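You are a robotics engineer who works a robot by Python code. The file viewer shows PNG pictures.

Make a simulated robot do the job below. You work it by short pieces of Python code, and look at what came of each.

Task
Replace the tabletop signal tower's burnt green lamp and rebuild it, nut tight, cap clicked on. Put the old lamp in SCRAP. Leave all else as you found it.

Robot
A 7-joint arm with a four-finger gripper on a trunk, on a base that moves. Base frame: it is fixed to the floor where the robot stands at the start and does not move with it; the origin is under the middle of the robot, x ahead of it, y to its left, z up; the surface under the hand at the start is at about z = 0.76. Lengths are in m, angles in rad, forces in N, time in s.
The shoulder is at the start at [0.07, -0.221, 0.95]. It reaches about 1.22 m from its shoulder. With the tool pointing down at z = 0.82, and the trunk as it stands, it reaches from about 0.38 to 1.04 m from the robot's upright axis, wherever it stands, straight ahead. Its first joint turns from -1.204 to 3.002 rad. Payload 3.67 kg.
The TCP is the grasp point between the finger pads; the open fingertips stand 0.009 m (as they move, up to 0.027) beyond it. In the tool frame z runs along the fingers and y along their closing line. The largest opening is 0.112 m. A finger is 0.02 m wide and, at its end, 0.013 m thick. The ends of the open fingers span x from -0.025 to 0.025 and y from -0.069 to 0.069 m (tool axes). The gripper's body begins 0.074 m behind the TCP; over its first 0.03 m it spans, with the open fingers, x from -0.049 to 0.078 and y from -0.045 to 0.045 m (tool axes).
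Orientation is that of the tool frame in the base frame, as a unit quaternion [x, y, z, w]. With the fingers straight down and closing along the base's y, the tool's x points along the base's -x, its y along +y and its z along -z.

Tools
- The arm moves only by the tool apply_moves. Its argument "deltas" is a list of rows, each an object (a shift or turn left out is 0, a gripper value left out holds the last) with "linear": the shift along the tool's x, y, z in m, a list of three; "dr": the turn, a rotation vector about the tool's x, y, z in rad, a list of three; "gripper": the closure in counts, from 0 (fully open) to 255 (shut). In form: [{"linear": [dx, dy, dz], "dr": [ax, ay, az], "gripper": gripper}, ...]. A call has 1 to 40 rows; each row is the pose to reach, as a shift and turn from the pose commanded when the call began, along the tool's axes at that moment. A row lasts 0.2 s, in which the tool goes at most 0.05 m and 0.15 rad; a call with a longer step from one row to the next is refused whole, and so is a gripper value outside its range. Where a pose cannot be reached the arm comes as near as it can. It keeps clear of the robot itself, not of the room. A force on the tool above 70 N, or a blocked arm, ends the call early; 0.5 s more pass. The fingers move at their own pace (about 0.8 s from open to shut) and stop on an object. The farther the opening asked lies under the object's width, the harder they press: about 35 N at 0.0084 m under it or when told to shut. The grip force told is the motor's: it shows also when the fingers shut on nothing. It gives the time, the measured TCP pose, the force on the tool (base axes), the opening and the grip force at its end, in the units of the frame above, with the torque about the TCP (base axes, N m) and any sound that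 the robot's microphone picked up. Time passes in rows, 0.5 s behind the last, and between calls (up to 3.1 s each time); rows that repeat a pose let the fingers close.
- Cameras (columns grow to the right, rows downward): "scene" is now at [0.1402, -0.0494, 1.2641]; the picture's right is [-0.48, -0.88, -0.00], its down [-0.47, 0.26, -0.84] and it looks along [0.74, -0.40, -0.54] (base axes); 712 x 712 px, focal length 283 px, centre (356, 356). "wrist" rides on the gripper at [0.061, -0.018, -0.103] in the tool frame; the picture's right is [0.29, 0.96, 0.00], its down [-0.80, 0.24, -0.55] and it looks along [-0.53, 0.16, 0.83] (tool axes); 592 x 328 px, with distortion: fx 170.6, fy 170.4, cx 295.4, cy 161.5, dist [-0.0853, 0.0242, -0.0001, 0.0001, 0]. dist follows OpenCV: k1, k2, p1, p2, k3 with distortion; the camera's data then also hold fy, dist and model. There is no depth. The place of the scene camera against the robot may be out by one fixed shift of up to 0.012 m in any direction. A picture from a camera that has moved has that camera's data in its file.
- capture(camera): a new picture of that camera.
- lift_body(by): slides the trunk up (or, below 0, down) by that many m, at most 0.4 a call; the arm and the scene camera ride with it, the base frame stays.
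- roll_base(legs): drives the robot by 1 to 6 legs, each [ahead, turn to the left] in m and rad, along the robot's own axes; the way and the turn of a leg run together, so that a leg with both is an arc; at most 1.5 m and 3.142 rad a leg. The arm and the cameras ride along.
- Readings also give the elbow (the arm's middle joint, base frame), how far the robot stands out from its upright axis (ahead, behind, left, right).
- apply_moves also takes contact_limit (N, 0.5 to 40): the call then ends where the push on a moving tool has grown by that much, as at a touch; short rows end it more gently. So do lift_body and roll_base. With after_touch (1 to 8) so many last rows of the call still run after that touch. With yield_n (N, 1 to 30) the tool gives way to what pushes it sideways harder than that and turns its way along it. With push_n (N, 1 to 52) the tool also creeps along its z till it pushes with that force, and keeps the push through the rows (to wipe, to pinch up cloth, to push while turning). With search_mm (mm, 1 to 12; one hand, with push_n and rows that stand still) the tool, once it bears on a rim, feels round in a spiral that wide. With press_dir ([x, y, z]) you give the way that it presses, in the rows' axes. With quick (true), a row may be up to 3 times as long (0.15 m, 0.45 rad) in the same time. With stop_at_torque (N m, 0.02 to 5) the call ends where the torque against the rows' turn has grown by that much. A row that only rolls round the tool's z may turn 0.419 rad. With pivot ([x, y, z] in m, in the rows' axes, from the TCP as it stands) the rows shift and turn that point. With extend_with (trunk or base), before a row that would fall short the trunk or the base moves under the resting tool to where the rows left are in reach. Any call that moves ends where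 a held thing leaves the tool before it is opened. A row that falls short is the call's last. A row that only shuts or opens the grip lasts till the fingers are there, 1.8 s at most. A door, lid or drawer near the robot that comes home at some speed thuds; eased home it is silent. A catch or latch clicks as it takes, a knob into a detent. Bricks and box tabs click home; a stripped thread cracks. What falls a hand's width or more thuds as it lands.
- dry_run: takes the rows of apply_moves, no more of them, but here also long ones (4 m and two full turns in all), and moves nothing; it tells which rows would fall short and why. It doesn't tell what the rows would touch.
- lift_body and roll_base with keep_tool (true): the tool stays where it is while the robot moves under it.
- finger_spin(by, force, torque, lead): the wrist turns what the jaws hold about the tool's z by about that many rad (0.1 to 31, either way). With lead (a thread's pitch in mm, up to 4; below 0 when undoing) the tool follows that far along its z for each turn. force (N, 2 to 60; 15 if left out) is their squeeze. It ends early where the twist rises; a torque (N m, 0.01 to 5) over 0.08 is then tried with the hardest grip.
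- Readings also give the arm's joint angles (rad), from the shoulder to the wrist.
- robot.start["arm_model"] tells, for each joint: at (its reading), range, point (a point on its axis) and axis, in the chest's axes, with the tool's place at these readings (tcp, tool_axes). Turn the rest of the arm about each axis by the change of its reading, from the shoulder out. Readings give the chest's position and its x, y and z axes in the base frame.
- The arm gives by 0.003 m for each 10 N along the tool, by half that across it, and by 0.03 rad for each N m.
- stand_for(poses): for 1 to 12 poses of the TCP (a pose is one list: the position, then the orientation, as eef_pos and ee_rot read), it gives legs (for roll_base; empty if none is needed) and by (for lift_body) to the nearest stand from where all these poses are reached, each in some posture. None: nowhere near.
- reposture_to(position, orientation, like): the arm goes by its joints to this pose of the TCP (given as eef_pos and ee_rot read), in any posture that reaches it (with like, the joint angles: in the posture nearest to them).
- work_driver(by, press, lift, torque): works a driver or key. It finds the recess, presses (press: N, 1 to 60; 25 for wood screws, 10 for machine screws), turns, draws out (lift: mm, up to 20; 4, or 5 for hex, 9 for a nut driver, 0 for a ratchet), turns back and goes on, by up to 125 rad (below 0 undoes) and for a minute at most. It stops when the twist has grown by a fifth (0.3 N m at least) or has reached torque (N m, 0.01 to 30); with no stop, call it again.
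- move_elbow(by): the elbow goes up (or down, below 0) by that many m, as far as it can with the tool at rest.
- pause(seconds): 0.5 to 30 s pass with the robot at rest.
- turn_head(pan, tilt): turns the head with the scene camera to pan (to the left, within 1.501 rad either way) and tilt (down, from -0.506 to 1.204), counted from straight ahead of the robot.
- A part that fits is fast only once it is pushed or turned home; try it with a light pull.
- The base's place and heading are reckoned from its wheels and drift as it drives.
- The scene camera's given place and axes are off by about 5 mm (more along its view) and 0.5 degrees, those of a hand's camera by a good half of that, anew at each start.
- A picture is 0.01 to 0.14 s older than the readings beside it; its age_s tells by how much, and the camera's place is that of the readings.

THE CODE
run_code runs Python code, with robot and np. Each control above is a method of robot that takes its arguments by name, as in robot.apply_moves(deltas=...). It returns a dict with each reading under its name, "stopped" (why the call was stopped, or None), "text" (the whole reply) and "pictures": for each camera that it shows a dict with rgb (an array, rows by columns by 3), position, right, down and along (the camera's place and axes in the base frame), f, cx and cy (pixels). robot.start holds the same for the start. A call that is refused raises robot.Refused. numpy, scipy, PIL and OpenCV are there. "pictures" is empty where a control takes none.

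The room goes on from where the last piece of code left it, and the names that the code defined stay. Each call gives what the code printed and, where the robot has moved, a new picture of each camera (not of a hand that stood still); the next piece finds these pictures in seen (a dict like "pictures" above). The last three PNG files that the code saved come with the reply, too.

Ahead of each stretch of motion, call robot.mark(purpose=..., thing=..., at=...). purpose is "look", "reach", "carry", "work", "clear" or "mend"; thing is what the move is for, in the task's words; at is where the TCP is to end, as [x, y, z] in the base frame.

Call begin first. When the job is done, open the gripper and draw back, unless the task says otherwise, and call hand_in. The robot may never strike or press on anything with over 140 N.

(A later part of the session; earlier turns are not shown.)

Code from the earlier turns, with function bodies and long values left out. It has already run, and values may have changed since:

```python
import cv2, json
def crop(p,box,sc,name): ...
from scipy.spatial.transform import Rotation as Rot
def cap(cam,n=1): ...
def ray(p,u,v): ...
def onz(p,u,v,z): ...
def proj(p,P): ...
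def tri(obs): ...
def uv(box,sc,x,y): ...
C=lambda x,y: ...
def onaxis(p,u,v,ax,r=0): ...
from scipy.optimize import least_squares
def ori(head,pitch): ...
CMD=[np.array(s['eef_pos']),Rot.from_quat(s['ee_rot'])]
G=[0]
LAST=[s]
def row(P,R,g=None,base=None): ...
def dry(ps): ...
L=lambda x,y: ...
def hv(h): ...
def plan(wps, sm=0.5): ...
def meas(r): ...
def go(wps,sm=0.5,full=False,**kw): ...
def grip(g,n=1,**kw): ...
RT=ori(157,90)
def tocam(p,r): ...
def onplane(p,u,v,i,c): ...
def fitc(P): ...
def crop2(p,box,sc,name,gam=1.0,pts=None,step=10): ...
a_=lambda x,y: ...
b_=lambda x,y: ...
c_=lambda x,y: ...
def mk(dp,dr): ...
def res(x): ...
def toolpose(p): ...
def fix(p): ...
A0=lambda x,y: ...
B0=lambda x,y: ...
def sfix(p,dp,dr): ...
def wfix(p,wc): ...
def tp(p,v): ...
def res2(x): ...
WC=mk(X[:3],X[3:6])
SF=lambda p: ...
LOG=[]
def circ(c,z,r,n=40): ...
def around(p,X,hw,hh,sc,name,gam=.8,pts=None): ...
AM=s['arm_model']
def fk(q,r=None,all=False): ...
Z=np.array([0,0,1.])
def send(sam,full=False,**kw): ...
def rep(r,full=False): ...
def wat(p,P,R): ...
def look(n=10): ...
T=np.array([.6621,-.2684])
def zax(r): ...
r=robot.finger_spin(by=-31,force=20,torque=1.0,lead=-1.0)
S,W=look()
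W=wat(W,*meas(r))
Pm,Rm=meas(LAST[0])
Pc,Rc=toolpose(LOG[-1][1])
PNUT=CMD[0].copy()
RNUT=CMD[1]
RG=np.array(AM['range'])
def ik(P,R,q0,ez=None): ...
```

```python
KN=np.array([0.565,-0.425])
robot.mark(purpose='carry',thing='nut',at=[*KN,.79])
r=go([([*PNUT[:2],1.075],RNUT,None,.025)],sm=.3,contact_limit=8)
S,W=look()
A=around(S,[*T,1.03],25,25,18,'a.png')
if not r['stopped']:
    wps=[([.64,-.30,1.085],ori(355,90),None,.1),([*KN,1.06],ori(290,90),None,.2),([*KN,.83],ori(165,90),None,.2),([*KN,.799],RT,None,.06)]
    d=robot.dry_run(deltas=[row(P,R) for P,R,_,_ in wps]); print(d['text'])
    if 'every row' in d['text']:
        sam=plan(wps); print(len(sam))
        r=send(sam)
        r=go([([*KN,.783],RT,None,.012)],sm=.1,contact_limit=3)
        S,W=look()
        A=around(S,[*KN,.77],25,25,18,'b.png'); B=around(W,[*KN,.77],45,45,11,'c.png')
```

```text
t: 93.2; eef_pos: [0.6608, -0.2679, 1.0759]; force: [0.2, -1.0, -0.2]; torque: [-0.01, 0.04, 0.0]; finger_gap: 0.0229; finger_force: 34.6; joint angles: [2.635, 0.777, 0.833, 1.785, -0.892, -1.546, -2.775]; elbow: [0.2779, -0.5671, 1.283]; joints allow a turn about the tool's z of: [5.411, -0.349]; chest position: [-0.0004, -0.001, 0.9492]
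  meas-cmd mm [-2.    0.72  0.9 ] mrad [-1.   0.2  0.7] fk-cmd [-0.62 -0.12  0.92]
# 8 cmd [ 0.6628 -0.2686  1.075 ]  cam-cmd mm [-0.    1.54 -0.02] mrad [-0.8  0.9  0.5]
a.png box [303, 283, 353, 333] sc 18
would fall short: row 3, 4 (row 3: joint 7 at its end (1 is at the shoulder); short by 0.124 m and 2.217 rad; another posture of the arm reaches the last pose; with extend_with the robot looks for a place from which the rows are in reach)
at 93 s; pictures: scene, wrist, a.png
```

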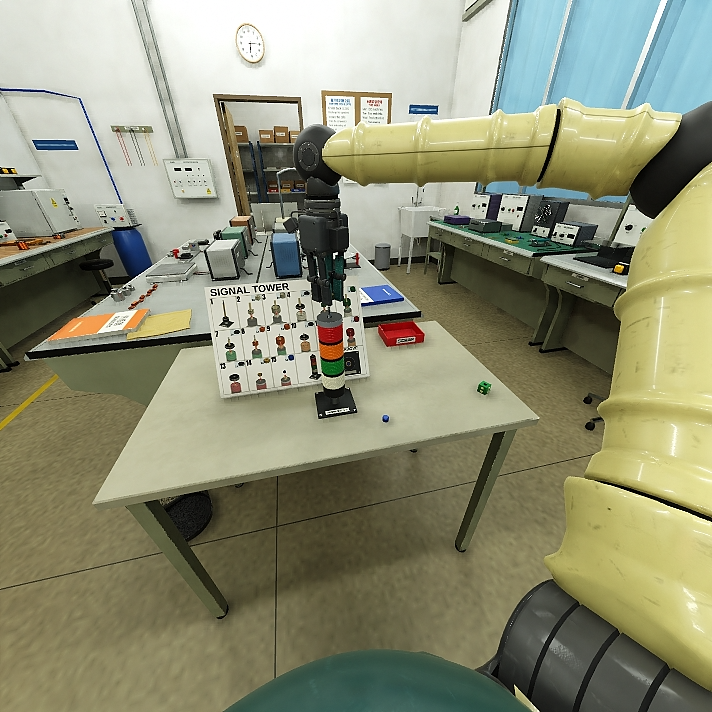

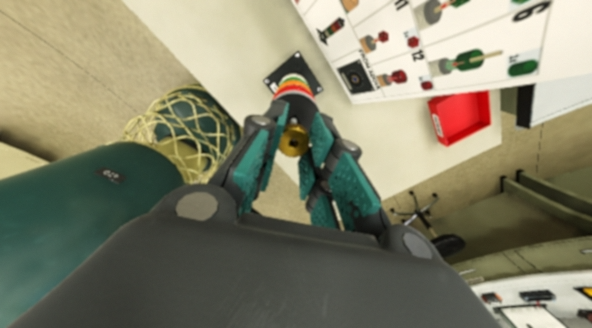

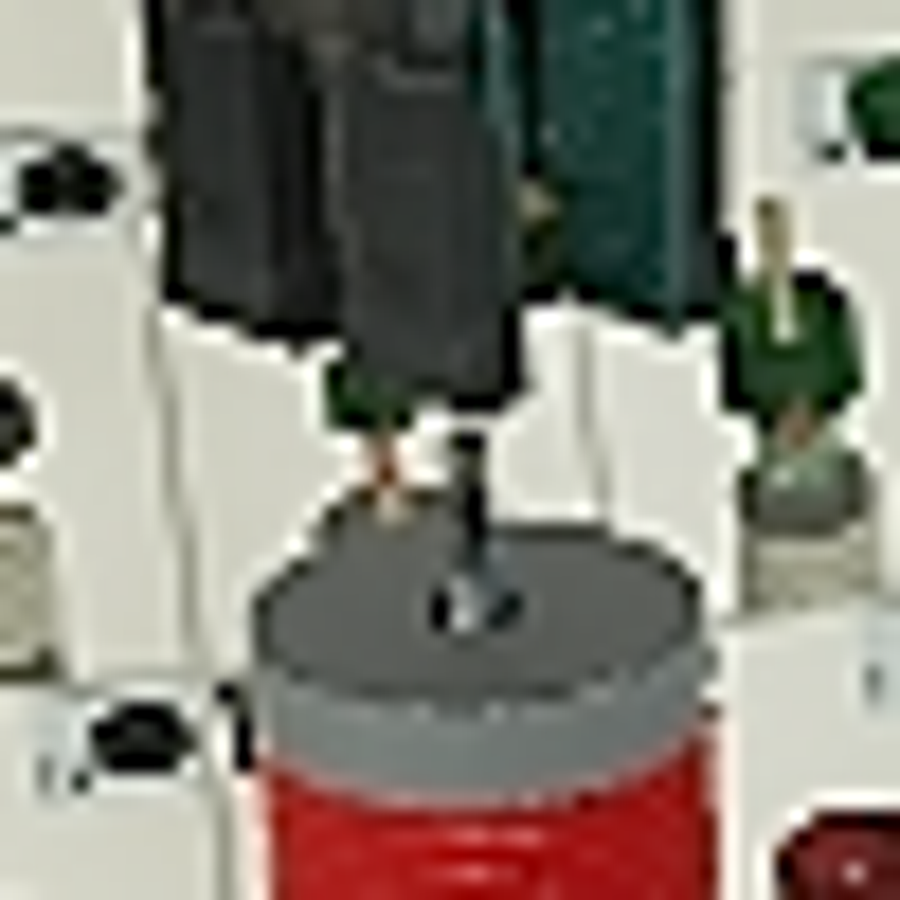

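```python
RN=ori(215,90)
wps=[([.64,-.30,1.085],ori(360,90),None,.1),([*KN,1.06],ori(315,90),None,.2),([*KN,.83],ori(222,90),None,.2),([*KN,.799],RN,None,.06)]
d=robot.dry_run(deltas=[row(P,R) for P,R,_,_ in wps]); print(d['text'])
if 'every row' in d['text']:
    sam=plan(wps); print(len(sam))
    r=send(sam)
    r=go([([*KN,.783],RN,None,.012)],sm=.1,contact_limit=3)
    S,W=look()
    A=around(S,[*KN,.77],25,25,18,'b.png'); B=around(W,[*KN,.77],45,45,11,'c.png'); A=around(S,[*T,.96],35,55,10,'a.png')
```

```text
every row is in reach
26
t: 98.8; eef_pos: [0.5637, -0.4241, 0.7996]; force: [-0.9, 0.1, -0.6]; torque: [0.02, 0.03, 0.01]; finger_gap: 0.0229; finger_force: 34.7; joint angles: [2.615, 1.269, 0.543, 2.155, -1.354, -1.426, 0.11]; elbow: [0.1863, -0.7104, 1.0811]; joints allow a turn about the tool's z of: [4.712, -3.142]; chest position: [0.0004, -0.0, 0.9521]
  meas-cmd mm [-1.3  0.9  0.6] mrad [2.6 5.  4.8] fk-cmd [-0.48  1.38  3.23]
t: 100.9; eef_pos: [0.5636, -0.4253, 0.7877]; force: [-0.1, 0.3, 0.1]; torque: [0.02, -0.01, 0.03]; finger_gap: 0.0229; finger_force: 34.8; joint angles: [2.602, 1.271, 0.531, 2.157, -1.368, -1.407, 0.11]; elbow: [0.1861, -0.7114, 1.0815]; joints allow a turn about the tool's z of: [4.712, -3.142]; chest position: [0.0004, 0.0001, 0.952]; stopped in row 8: the force on the tool changed by as much as was asked; the commanded pose now lies on the row's line, as far along as the tool got
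  meas-cmd mm [-1.4 -0.3  0. ] mrad [2.6 5.  4.8] fk-cmd [-0.65  0.66  2.14]
STOP: stopped in row 8: the force on the tool changed by as much as was asked; the commanded pose now lies on the row's line, as far along as the tool got cmd [ 0.565  -0.425   0.7877]
# 9 cmd [ 0.565  -0.425   0.7877]  cam-cmd mm [-1.94 -1.75  0.72] mrad [1.6 4.1 4.7]
b.png box [379, 378, 429, 428] sc 18
c.png box [248, 96, 338, 186] sc 11
a.png box [295, 282, 365, 392] sc 10
at 101 s; pictures: scene, wrist, b.png, c.png, a.png
```

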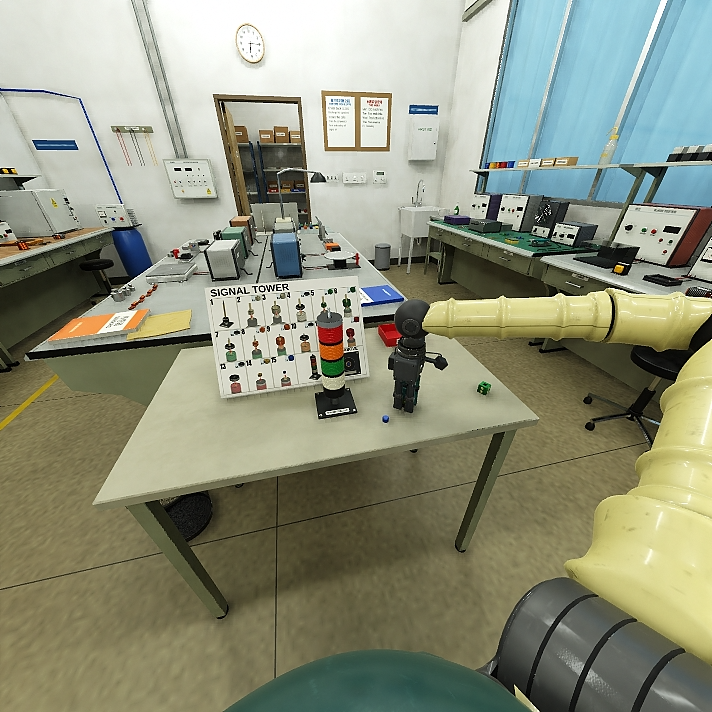

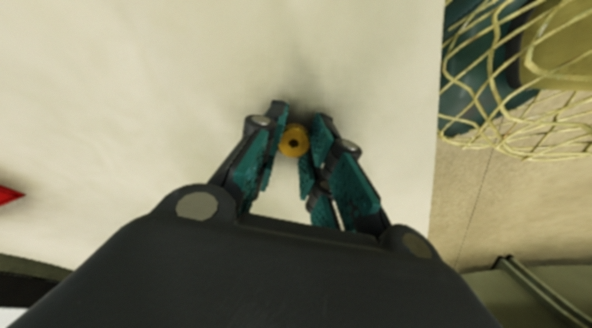

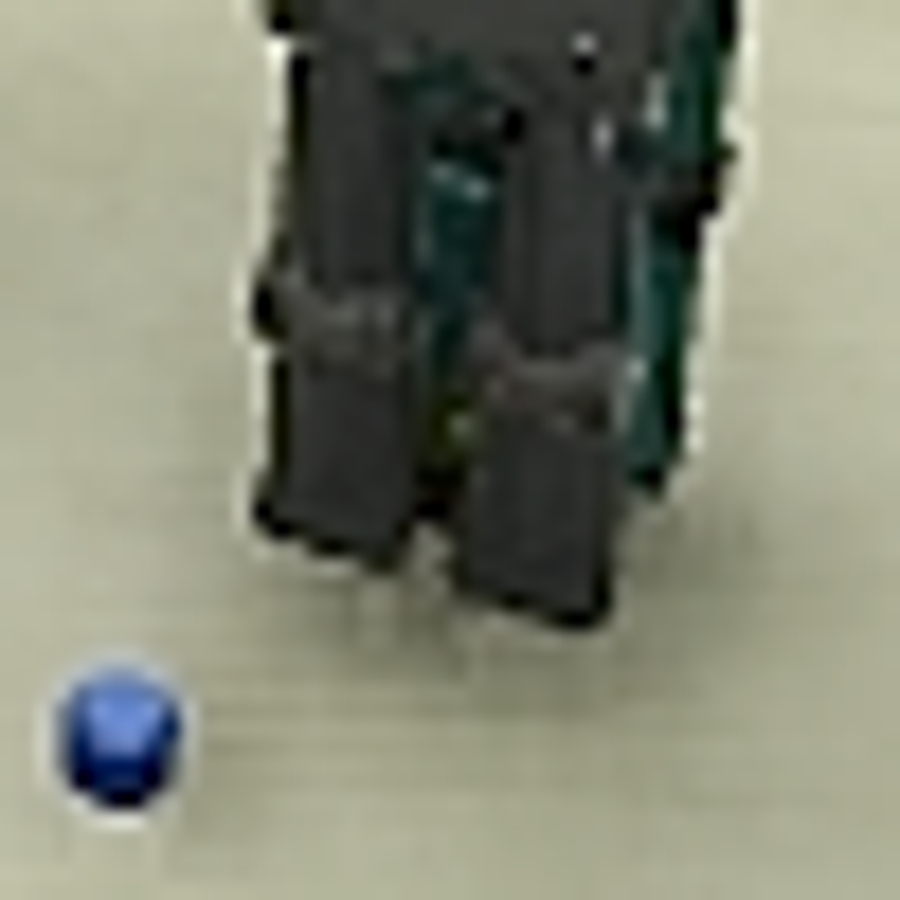

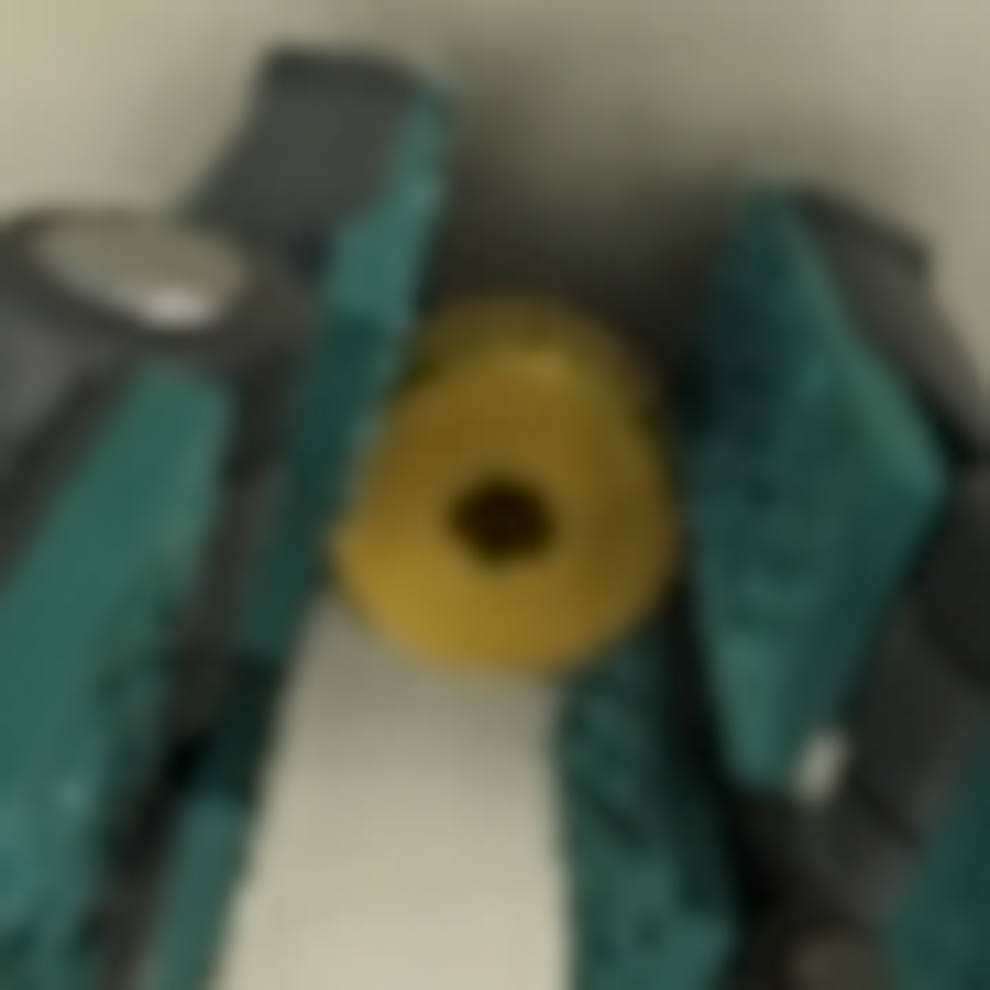

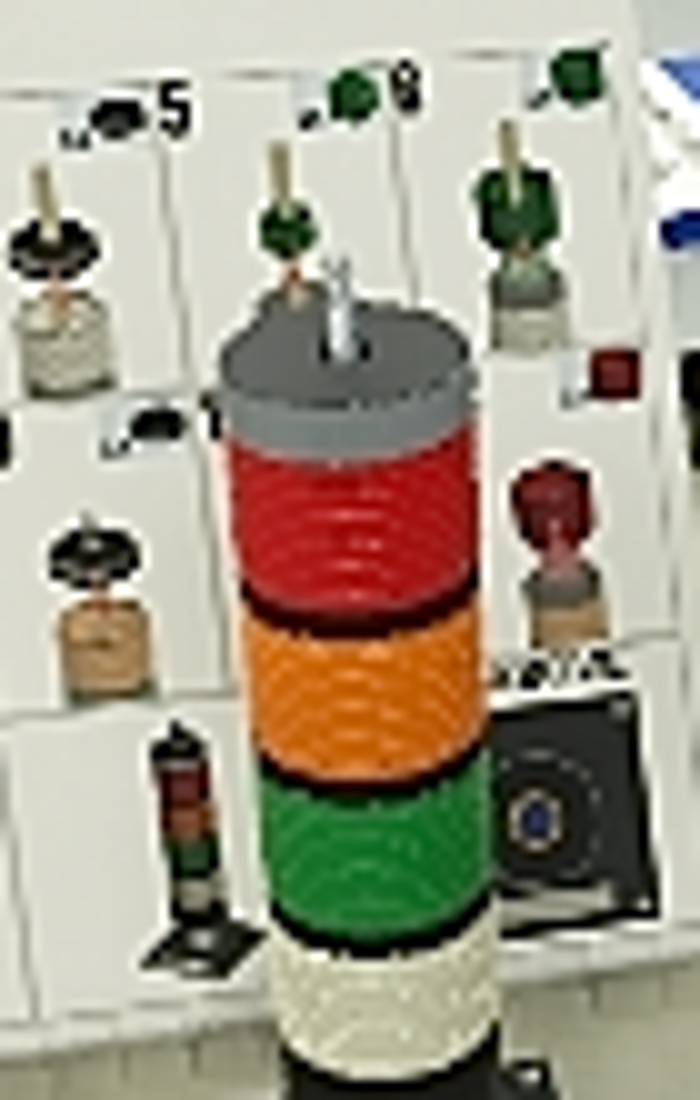

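```python
def adj(dp=(0,0,0),dr=(0,0,0)):
    CMD[0]=CMD[0]+np.array(dp)/1000; CMD[1]=Rot.from_rotvec(np.array(dr)/1000)*CMD[1]
adj((-1.5,-.4,.3),(2.2,4.5,4.7)); PKN=CMD[0].copy(); print(PKN)
HD=60; RS=ori(HD,20); H=hv(HD); ZS=.9145
PS=np.r_[T,ZS]-.003*H
def mid(a,roll=-155,hd=60): return ori(hd,90-70*a)*Rot.from_rotvec([0,0,np.radians(roll)*(1-a)])
wps=[([*PKN[:2],.815],CMD[1],160,.08),([*KN,.87],mid(.2),150,.2),([.57,-.415,.91],mid(.5),110,.2),(PS-.13*H,mid(.85),70,.2),(PS-.07*H,RS,65,.12)]
d=robot.dry_run(deltas=[row(P,R) for P,R,_,_ in wps]+[row(PS,RS),row(PS+.18*Z,RS)]); print(d['text'])
sam=plan(wps); print(len(sam),max((CMD[1].inv()*R).magnitude() for _,R,_ in sam))
print('cam clearance',min(np.linalg.norm((P+R.apply([.08,-.024,-.12]))[:2]-T) for P,R,_ in sam))
if 'every row' in d['text']:
    robot.mark(purpose='clear',thing='nut',at=[*KN,.82])
    r=grip(160)
    robot.mark(purpose='reach',thing='green lens with the tiers above it',at=PS.tolist())
    r=go(wps)
    S,W=look()
    A=around(S,[*T,.92],60,60,9,'a.png'); B=around(W,[*T,.92],80,80,7,'b.png',pts=[circ(T,z,.0274) for z in (.873,.911,.917,.955)])
```

```text
[ 0.5635 -0.4254  0.788 ]
every row is in reach
26 2.786135730694431
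cam clearance 0.16020935104297243
t: 101.5; eef_pos: [0.5647, -0.4259, 0.7865]; force: [0.7, 0.4, -0.2]; mean force: [-0.31, 0.21, 0.47]; torque: [-0.01, -0.01, 0.05]; finger_gap: 0.042; finger_force: 0.0; joint angles: [2.601, 1.269, 0.531, 2.157, -1.368, -1.405, 0.108]; elbow: [0.1876, -0.7122, 1.0824]; joints allow a turn about the tool's z of: [4.712, -3.142]; chest position: [0.0004, -0.0, 0.9521]
  meas-cmd mm [ 1.2 -0.5 -1.5] mrad [0.4 0.5 0.1] fk-cmd [1.23 1.5  1.75]
t: 107.1; eef_pos: [0.6248, -0.3307, 0.9134]; force: [1.0, -0.6, -1.1]; torque: [-0.01, 0.01, 0.02]; finger_gap: 0.0818; finger_force: 0.0; joint angles: [2.508, 1.59, 0.73, 2.159, -0.735, -0.634, 2.281]; elbow: [0.1014, -0.7403, 0.9462]; joints allow a turn about the tool's z of: [0.698, -5.236]; chest position: [0.0004, -0.0, 0.9519]
  meas-cmd mm [-0.8   0.92 -1.1 ] mrad [-0.7 -0.1 -2.2] fk-cmd [0.21 0.56 1.07]
# 10 cmd [ 0.6256 -0.3316  0.9145]  cam-cmd mm [-0.54  0.39 -0.78] mrad [ 0.5 -3.1 -2.7]
a.png box [271, 292, 391, 412] sc 9
b.png box [223, 10, 383, 170] sc 7
at 107 s; pictures: scene, wrist, a.png, b.png
```

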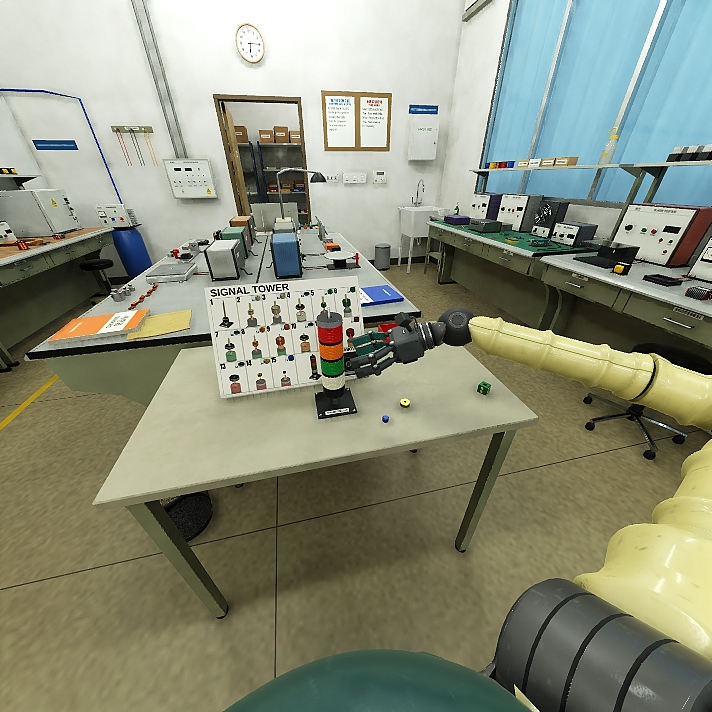

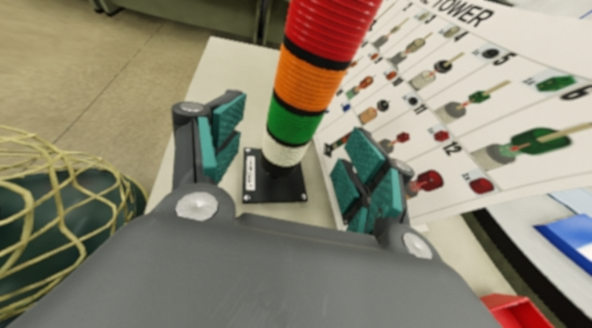

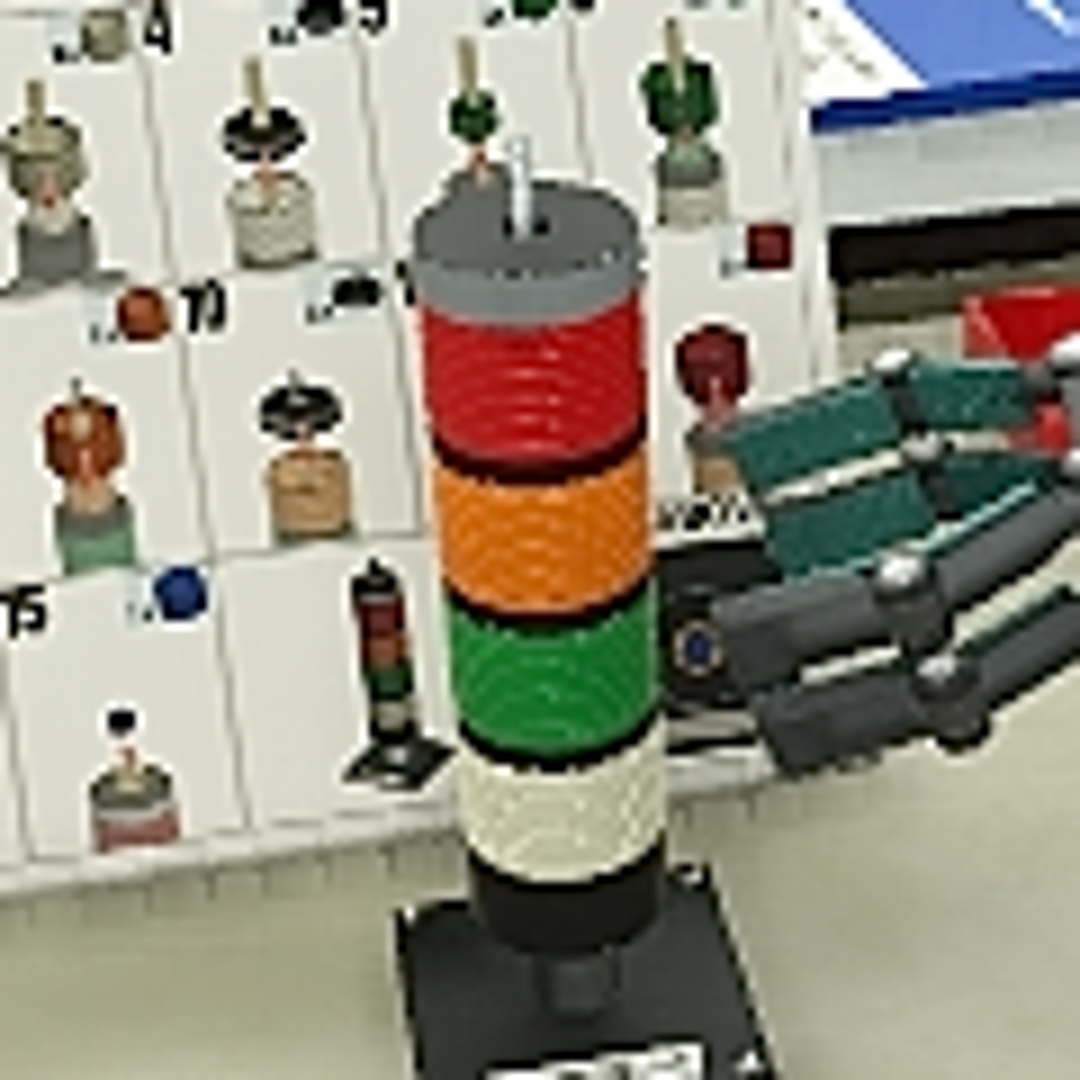

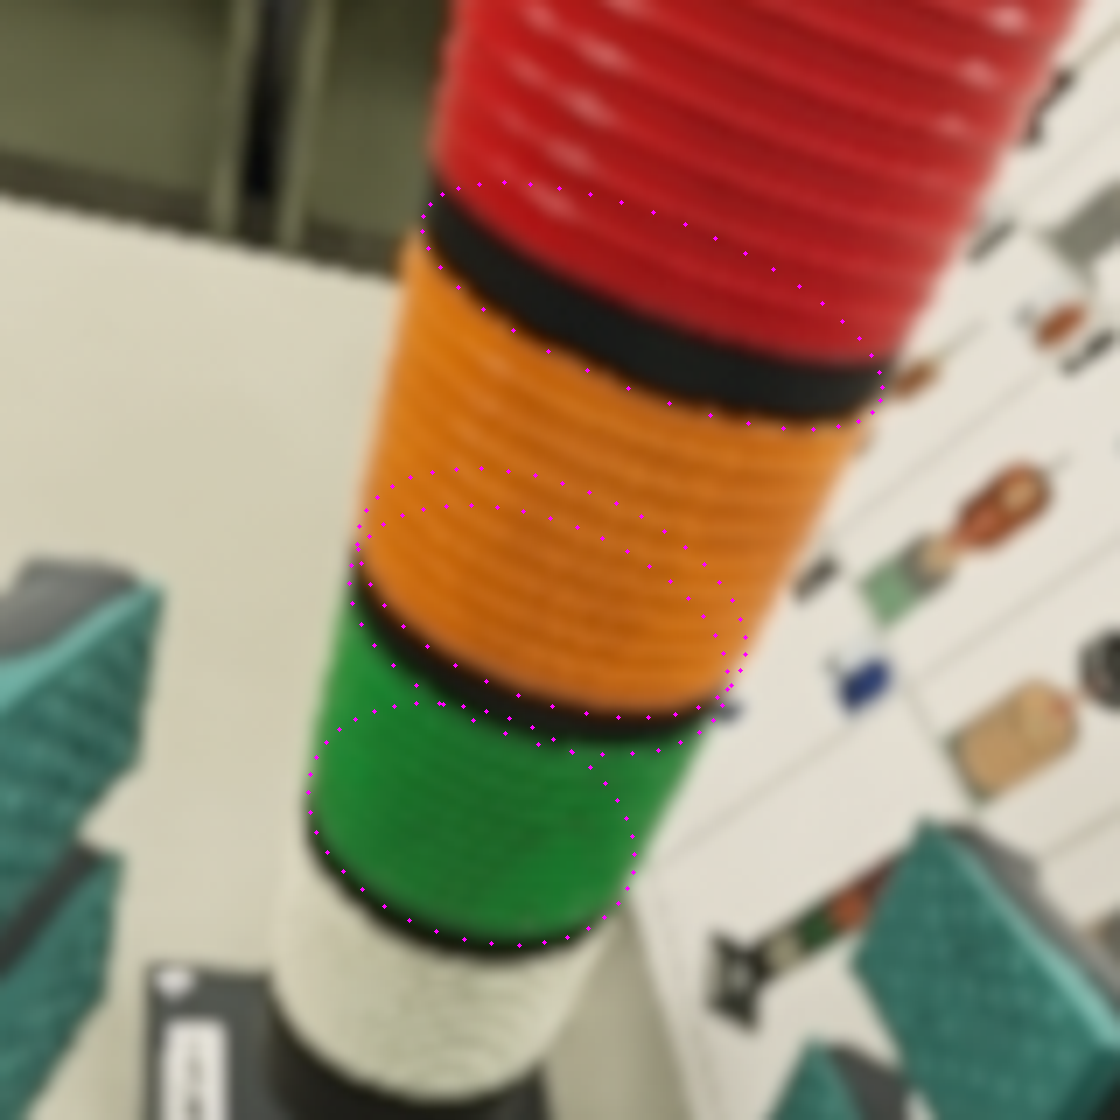

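```python
Wb=cap('wrist',30)
crop2(Wb,(400,20,592,215),6,'a.png',.7)
crop2(LOG[8][1],(340,0,592,110),5,'b.png',.7)
crop2(LOG[7][1],(340,0,592,110),5,'c.png',.7)
```

```text
at 107 s; pictures: a.png, b.png, c.png
```

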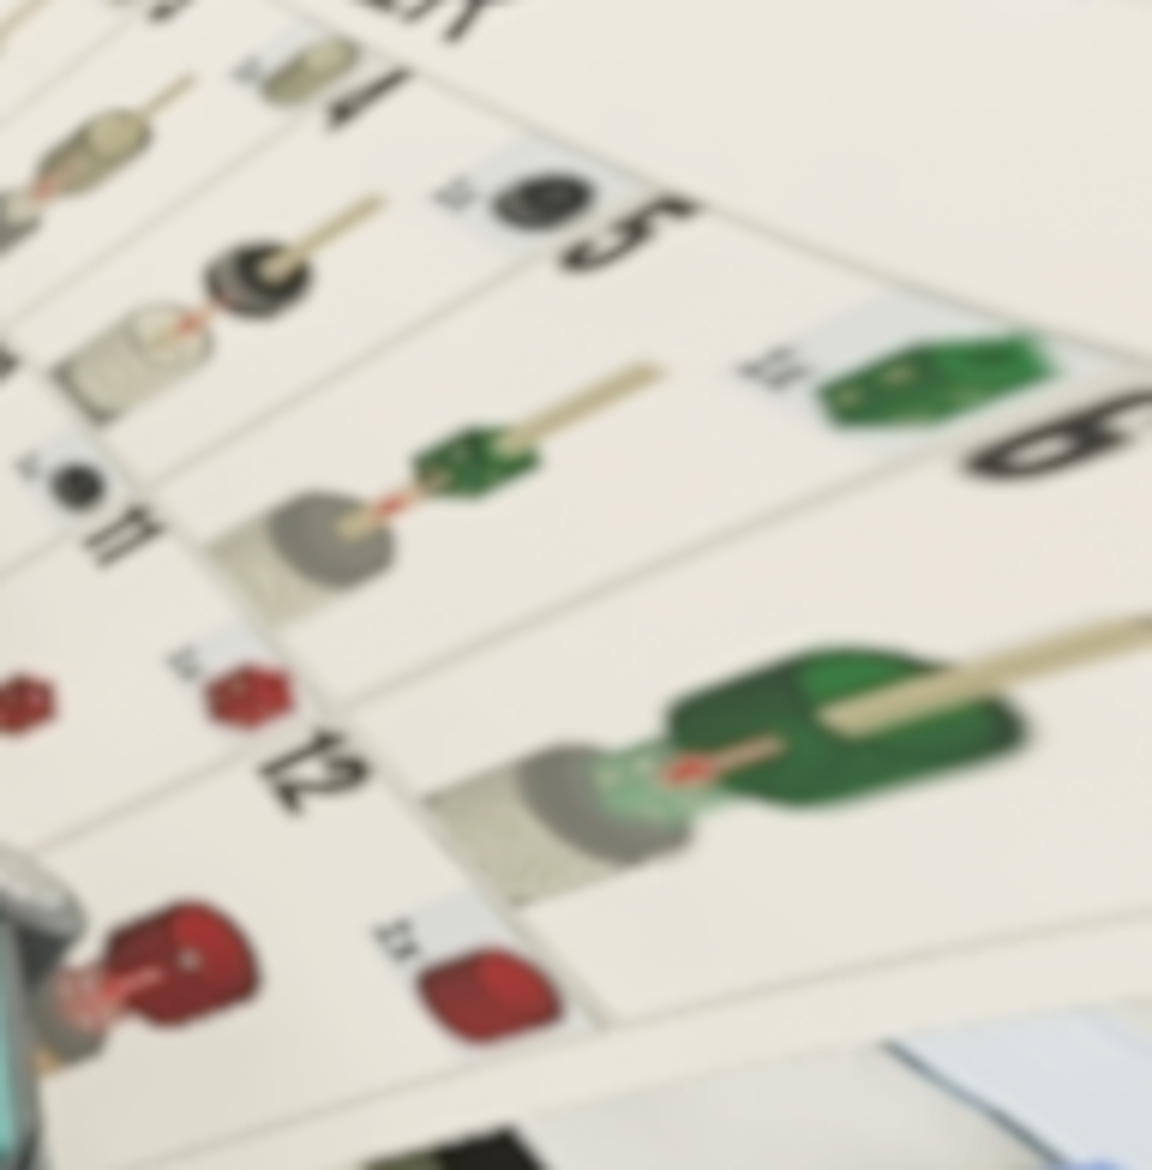

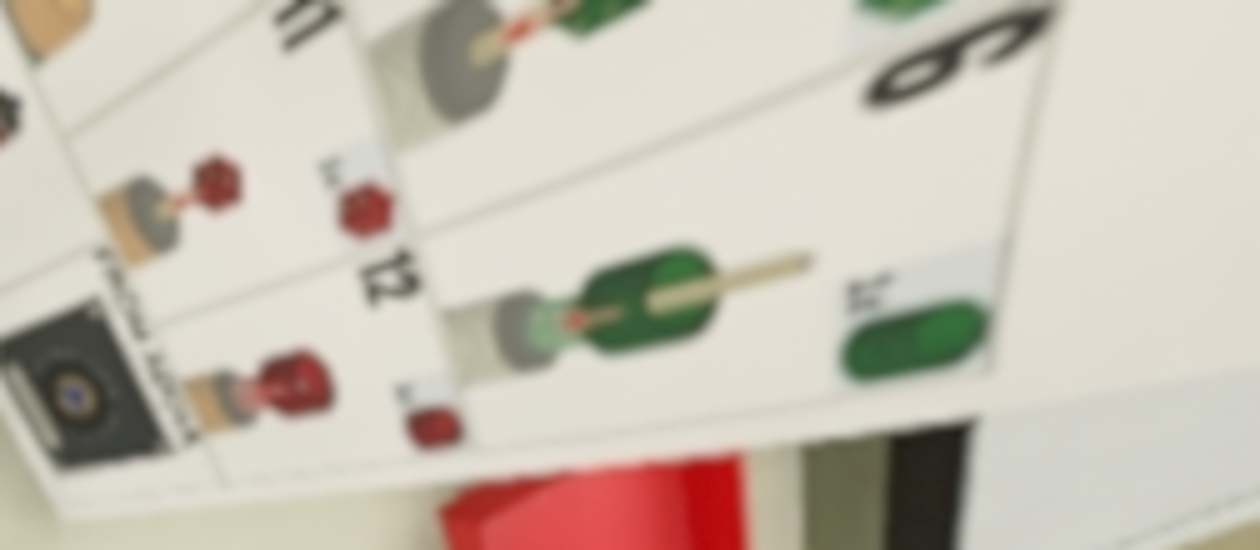

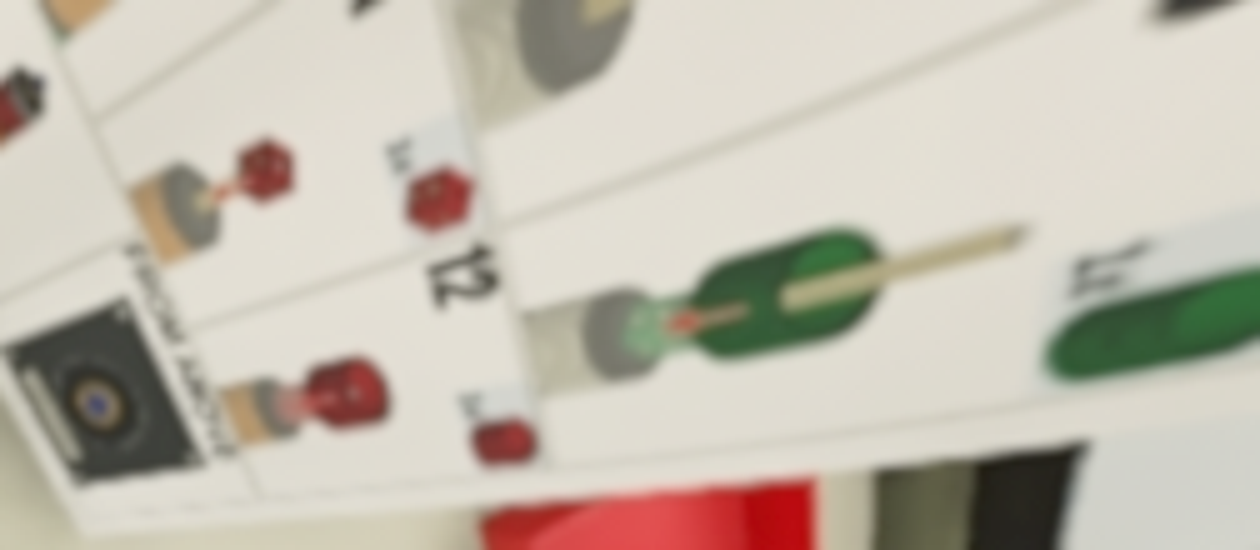

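```python
adj((-.2,.2,-.6),(0,-.7,-1))
PS=np.r_[T,.9162]-.006*H
robot.mark(purpose='reach',thing='green lens with the tiers above it',at=PS.tolist())
r=go([(PS-.02*H,RS,70,.1),(PS,RS,90,.05)],sm=.4)
S,W=look()
A=around(S,[*T,.92],60,60,9,'a.png'); B=around(W,[*T,.935],110,90,5,'b.png',pts=[circ(T,z,.0274) for z in (.873,.911,.917,.955,.961,.9975)])
```

```text
t: 108.9; eef_pos: [0.6608, -0.2733, 0.9163]; force: [-0.8, 0.3, 0.2]; torque: [0.01, -0.05, 0.01]; finger_gap: 0.0726; finger_force: 0.1; joint angles: [2.443, 1.401, 0.714, 2.157, -0.614, -0.44, 2.218]; elbow: [0.163, -0.7306, 1.0196]; joints allow a turn about the tool's z of: [2.443, -5.411]; chest position: [0.0003, -0.0, 0.9519]
  meas-cmd mm [1.7 0.3 0.1] mrad [-0.5 -7.  -5.1] fk-cmd [1.82 1.57 0.71]
# 11 cmd [ 0.6591 -0.2736  0.9162]  cam-cmd mm [ 1.42 -0.24  0.06] mrad [-2.4 -8.7 -8.9]
a.png box [271, 292, 391, 412] sc 9
b.png box [192, 37, 412, 217] sc 5
at 109 s; pictures: scene, wrist, a.png, b.png
```

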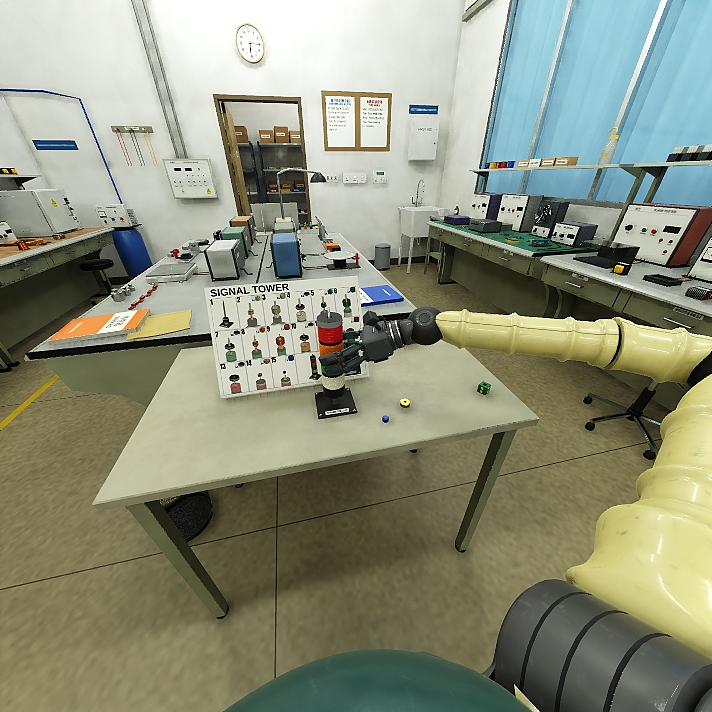

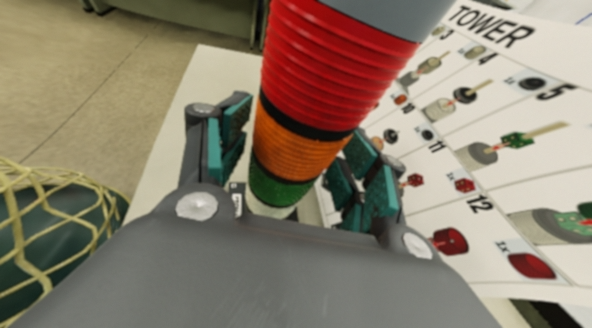

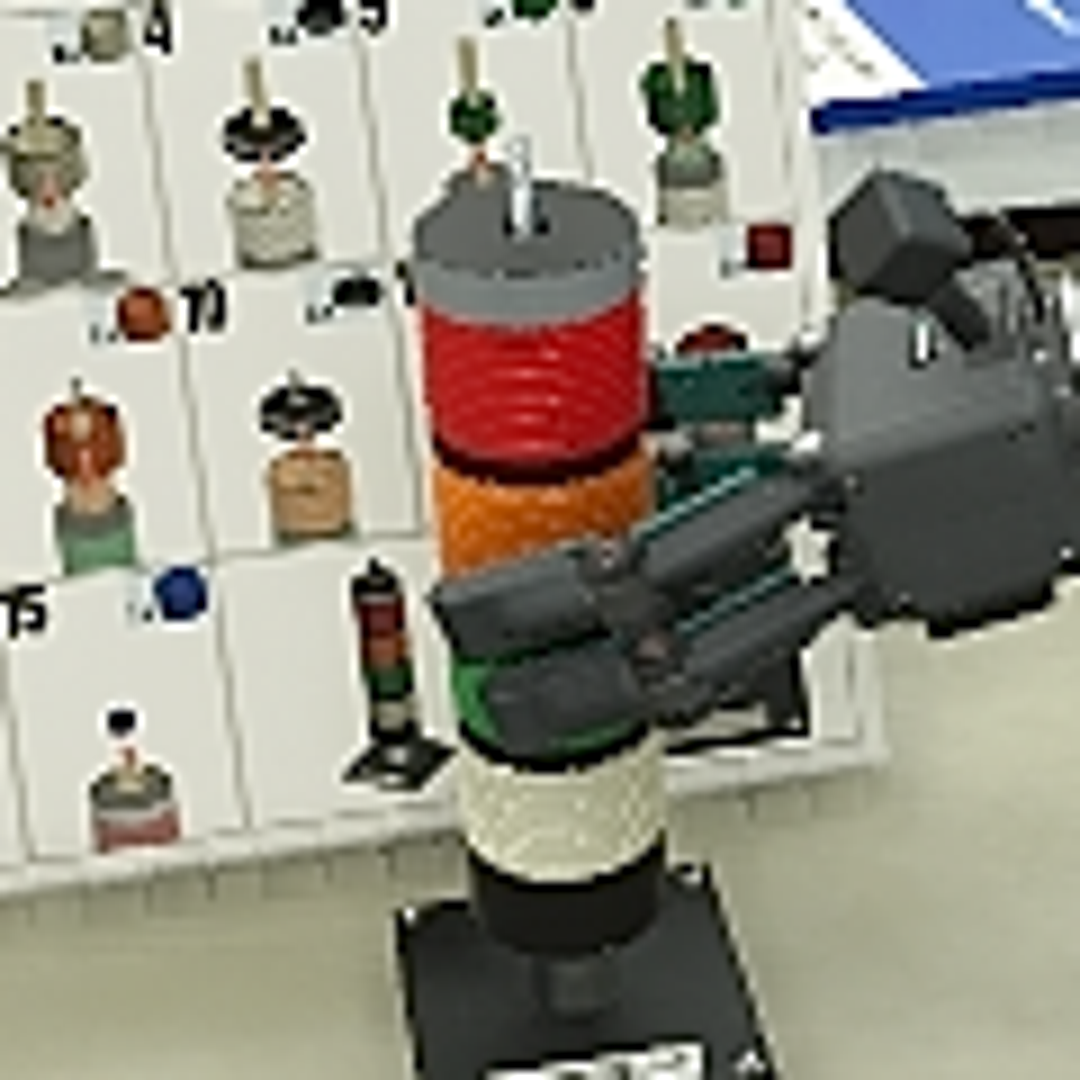

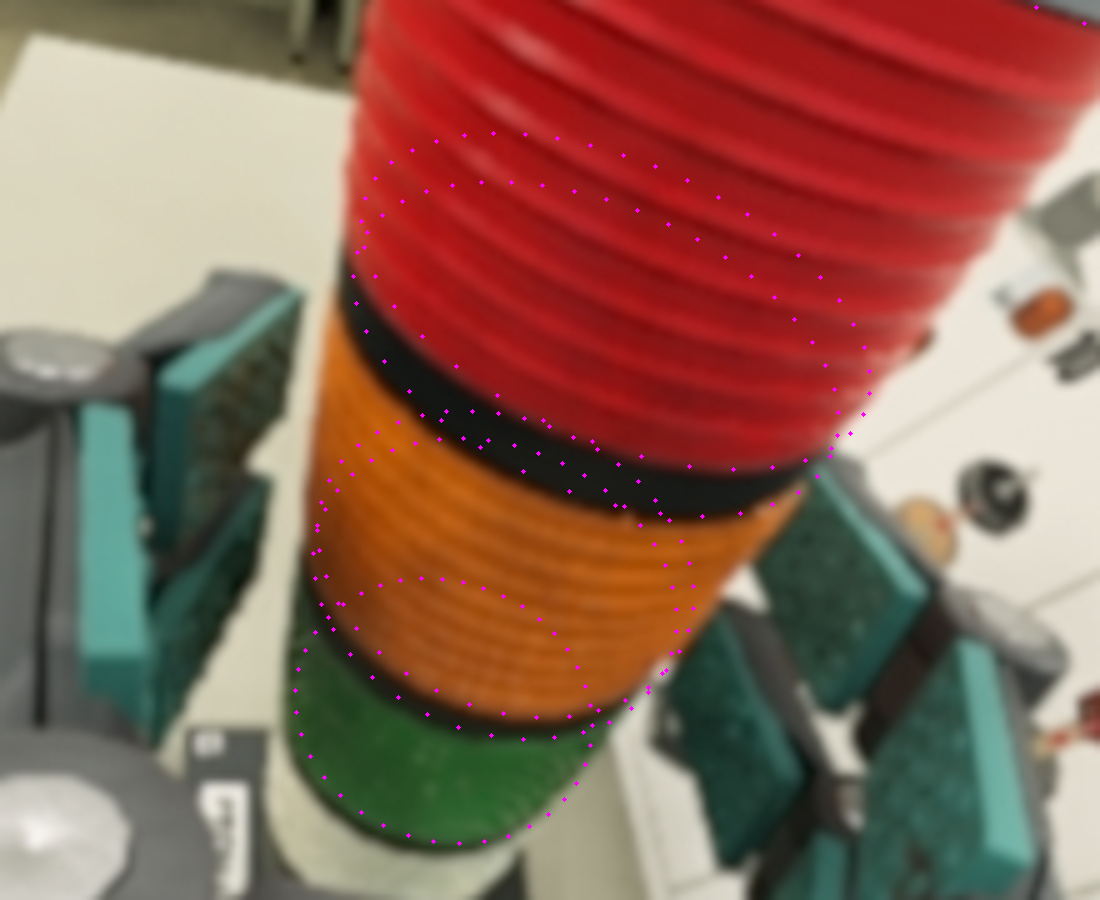

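```python
S,W=look()
B=around(W,[*T,.935],110,90,5,'b.png',pts=[circ(T,z,.0274) for z in (.873,.911,.917,.955,.961,.9975)])
a=LOG[-1][1]['rgb'].astype(np.float32).mean(2); b=LOG[-2][1]['rgb'].astype(np.float32).mean(2)
print(cv2.phaseCorrelate(b[20:200,400:580],a[20:200,400:580]))
```

```text
# 12 cmd [ 0.6591 -0.2736  0.9162]  cam-cmd mm [ 1.42 -0.24  0.06] mrad [-2.4 -8.7 -8.9]
b.png box [192, 37, 412, 217] sc 5
((-0.0047080373554422295, -0.006992471489141394), 1.0064551255732406)
at 109 s; pictures: b.png
```

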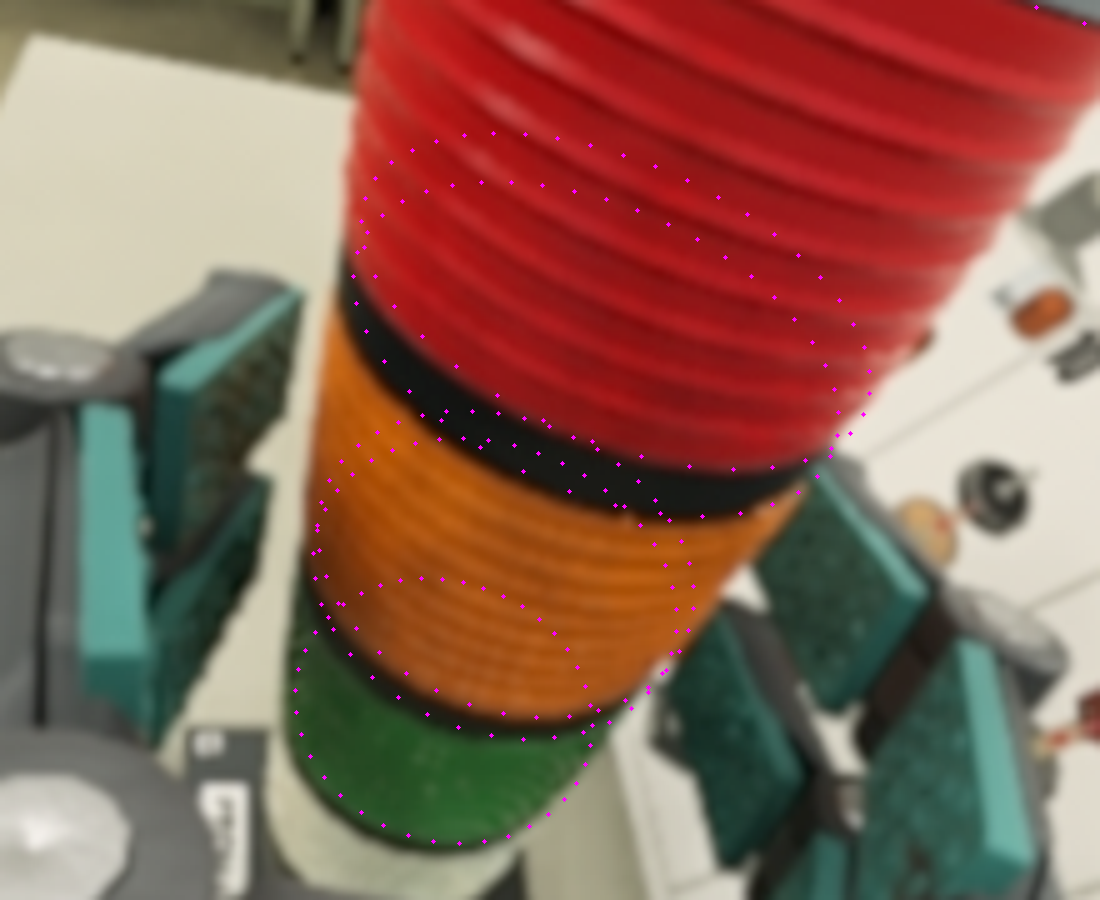

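```python
from scipy.ndimage import map_coordinates, gaussian_filter1d
RH=ori(0,20)   # hand-level frame: x ahead, y left, z up, origin at the TCP
def hcam(W): return wat(W,np.zeros(3),RH)
def edges(img,uvs,ns,half=5):
    out=[];t=np.arange(-half,half+.01,.1)
    for u,n in zip(uvs,ns):
        p=u+t[:,None]*n
        if p.min()<1 or p[:,0].max()>img.shape[1]-2 or p[:,1].max()>img.shape[0]-2: out.append((np.nan,0)); continue
        v=np.array([map_coordinates(img[:,:,c],[p[:,1],p[:,0]],order=1) for c in range(3)])
        g=np.linalg.norm(gaussian_filter1d(v,8,axis=1,order=1),axis=0)*10; i=g.argmax()
        out.append((t[i] if 5<i<len(t)-6 else np.nan,g[i]))
    return np.array(out)
ZB=np.array([.8731,.911,.917,.955,.961,.9975])-.914
def stackpts(x):
    c=np.array(x[:3]); Rr=Rot.from_rotvec([x[3],x[4],0]); rad=x[5]; cam=Rr.inv().apply(RH.apply(WC['position'])-c)
    a0=np.arctan2(cam[1],cam[0]); da=np.arccos(rad/np.hypot(*cam[:2])); P=[];Q=[];tag=[]
    for i,z in enumerate(ZB):
        for a in a0+np.linspace(-.8,.8,11)*da:
            P.append([rad*np.cos(a),rad*np.sin(a),z]);Q.append([rad*np.cos(a+.01),rad*np.sin(a+.01),z]);tag.append(i)
    for sg in(-1,1):
        for j,(z0,z1) in enumerate(ZB.reshape(3,2)):
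            for z in np.linspace(z0+.005,z1-.005,8):
                a=a0+sg*da;P.append([rad*np.cos(a),rad*np.sin(a),z]);Q.append([rad*np.cos(a),rad*np.sin(a),z+.0003]);tag.append(10*(sg+2)+j)
    return c+Rr.apply(P),c+Rr.apply(Q),np.array(tag)
def fitstack(W,x0,use=(2,3,4,5,10,11,12,32),name='c.png',sr=.0005):
    C=hcam(W); img=W['rgb'].astype(float); x=np.array(x0,float)
    for half in(4,2.5,2.5):
        P,Q,tag=stackpts(x); u=proj(C,P); d=proj(C,Q)-u; n=np.c_[d[:,1],-d[:,0]]/np.linalg.norm(d,axis=1)[:,None]
        e=edges(img,u,n,half); ok=np.isfinite(e[:,0])&(e[:,1]>6)&np.isin(tag,use); tg=u+np.nan_to_num(e[:,:1])*n
        o=least_squares(lambda y:np.r_[((proj(C,stackpts(y)[0])-tg)*n).sum(1)[ok],(y[5]-x0[5])/sr],x,x_scale=[.001,.001,.001,.01,.01,.001],loss='soft_l1',f_scale=.5); x=o.x
    print('stack in hand mm',(x[:3]*1000).round(2),'tilt mrad',(x[3:5]*1000).round(1),'r',round(x[5]*1000,2),'n',ok.sum(),{int(t):round(float(o.fun[:-1][tag[ok]==t].mean()),2) for t in np.unique(tag[ok])})
    if name: crop2(W,(200,0,470,230),4,name,.8,[proj(C,stackpts(x)[0])[ok]])
    return x
x11=fitstack(LOG[-1][1],[.006,.001,-.002,0,0,.0274],name=None)
r=grip(112,2)
S,W=look()
x13=fitstack(W,x11)
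```

```text
stack in hand mm [ 5.14  1.96 -1.17] tilt mrad [  5. -16.] r 27.46 n 71 {2: 0.0, 3: 0.68, 4: -0.32, 5: 0.17, 10: -0.07, 11: 0.22, 12: -0.08, 32: -0.19}
t: 109.7; eef_pos: [0.6592, -0.2733, 0.916]; force: [-0.4, -0.4, -0.8]; mean force: [0.24, 0.18, -0.21]; torque: [0.02, -0.03, 0.0]; finger_gap: 0.0626; finger_force: 0.0; joint angles: [2.445, 1.403, 0.714, 2.157, -0.616, -0.44, 2.22]; elbow: [0.1659, -0.7291, 1.0171]; joints allow a turn about the tool's z of: [2.443, -5.411]; chest position: [0.0004, -0.0, 0.9519]
  meas-cmd mm [ 0.1  0.3 -0.2] mrad [-3.3 -5.4 -6.4] fk-cmd [1.99 0.76 1.63]
# 13 cmd [ 0.6591 -0.2736  0.9162]  cam-cmd mm [-0.01  0.34 -1.63] mrad [-3.  -7.7 -6.5]
stack in hand mm [ 5.83  1.29 -0.75] tilt mrad [  2.5 -14.1] r 27.69 n 70 {2: -0.0, 3: 0.56, 4: -0.17, 5: 0.22, 10: 0.16, 11: -0.07, 12: -0.01, 32: 0.01}
at 110 s; pictures: scene, wrist, c.png
```

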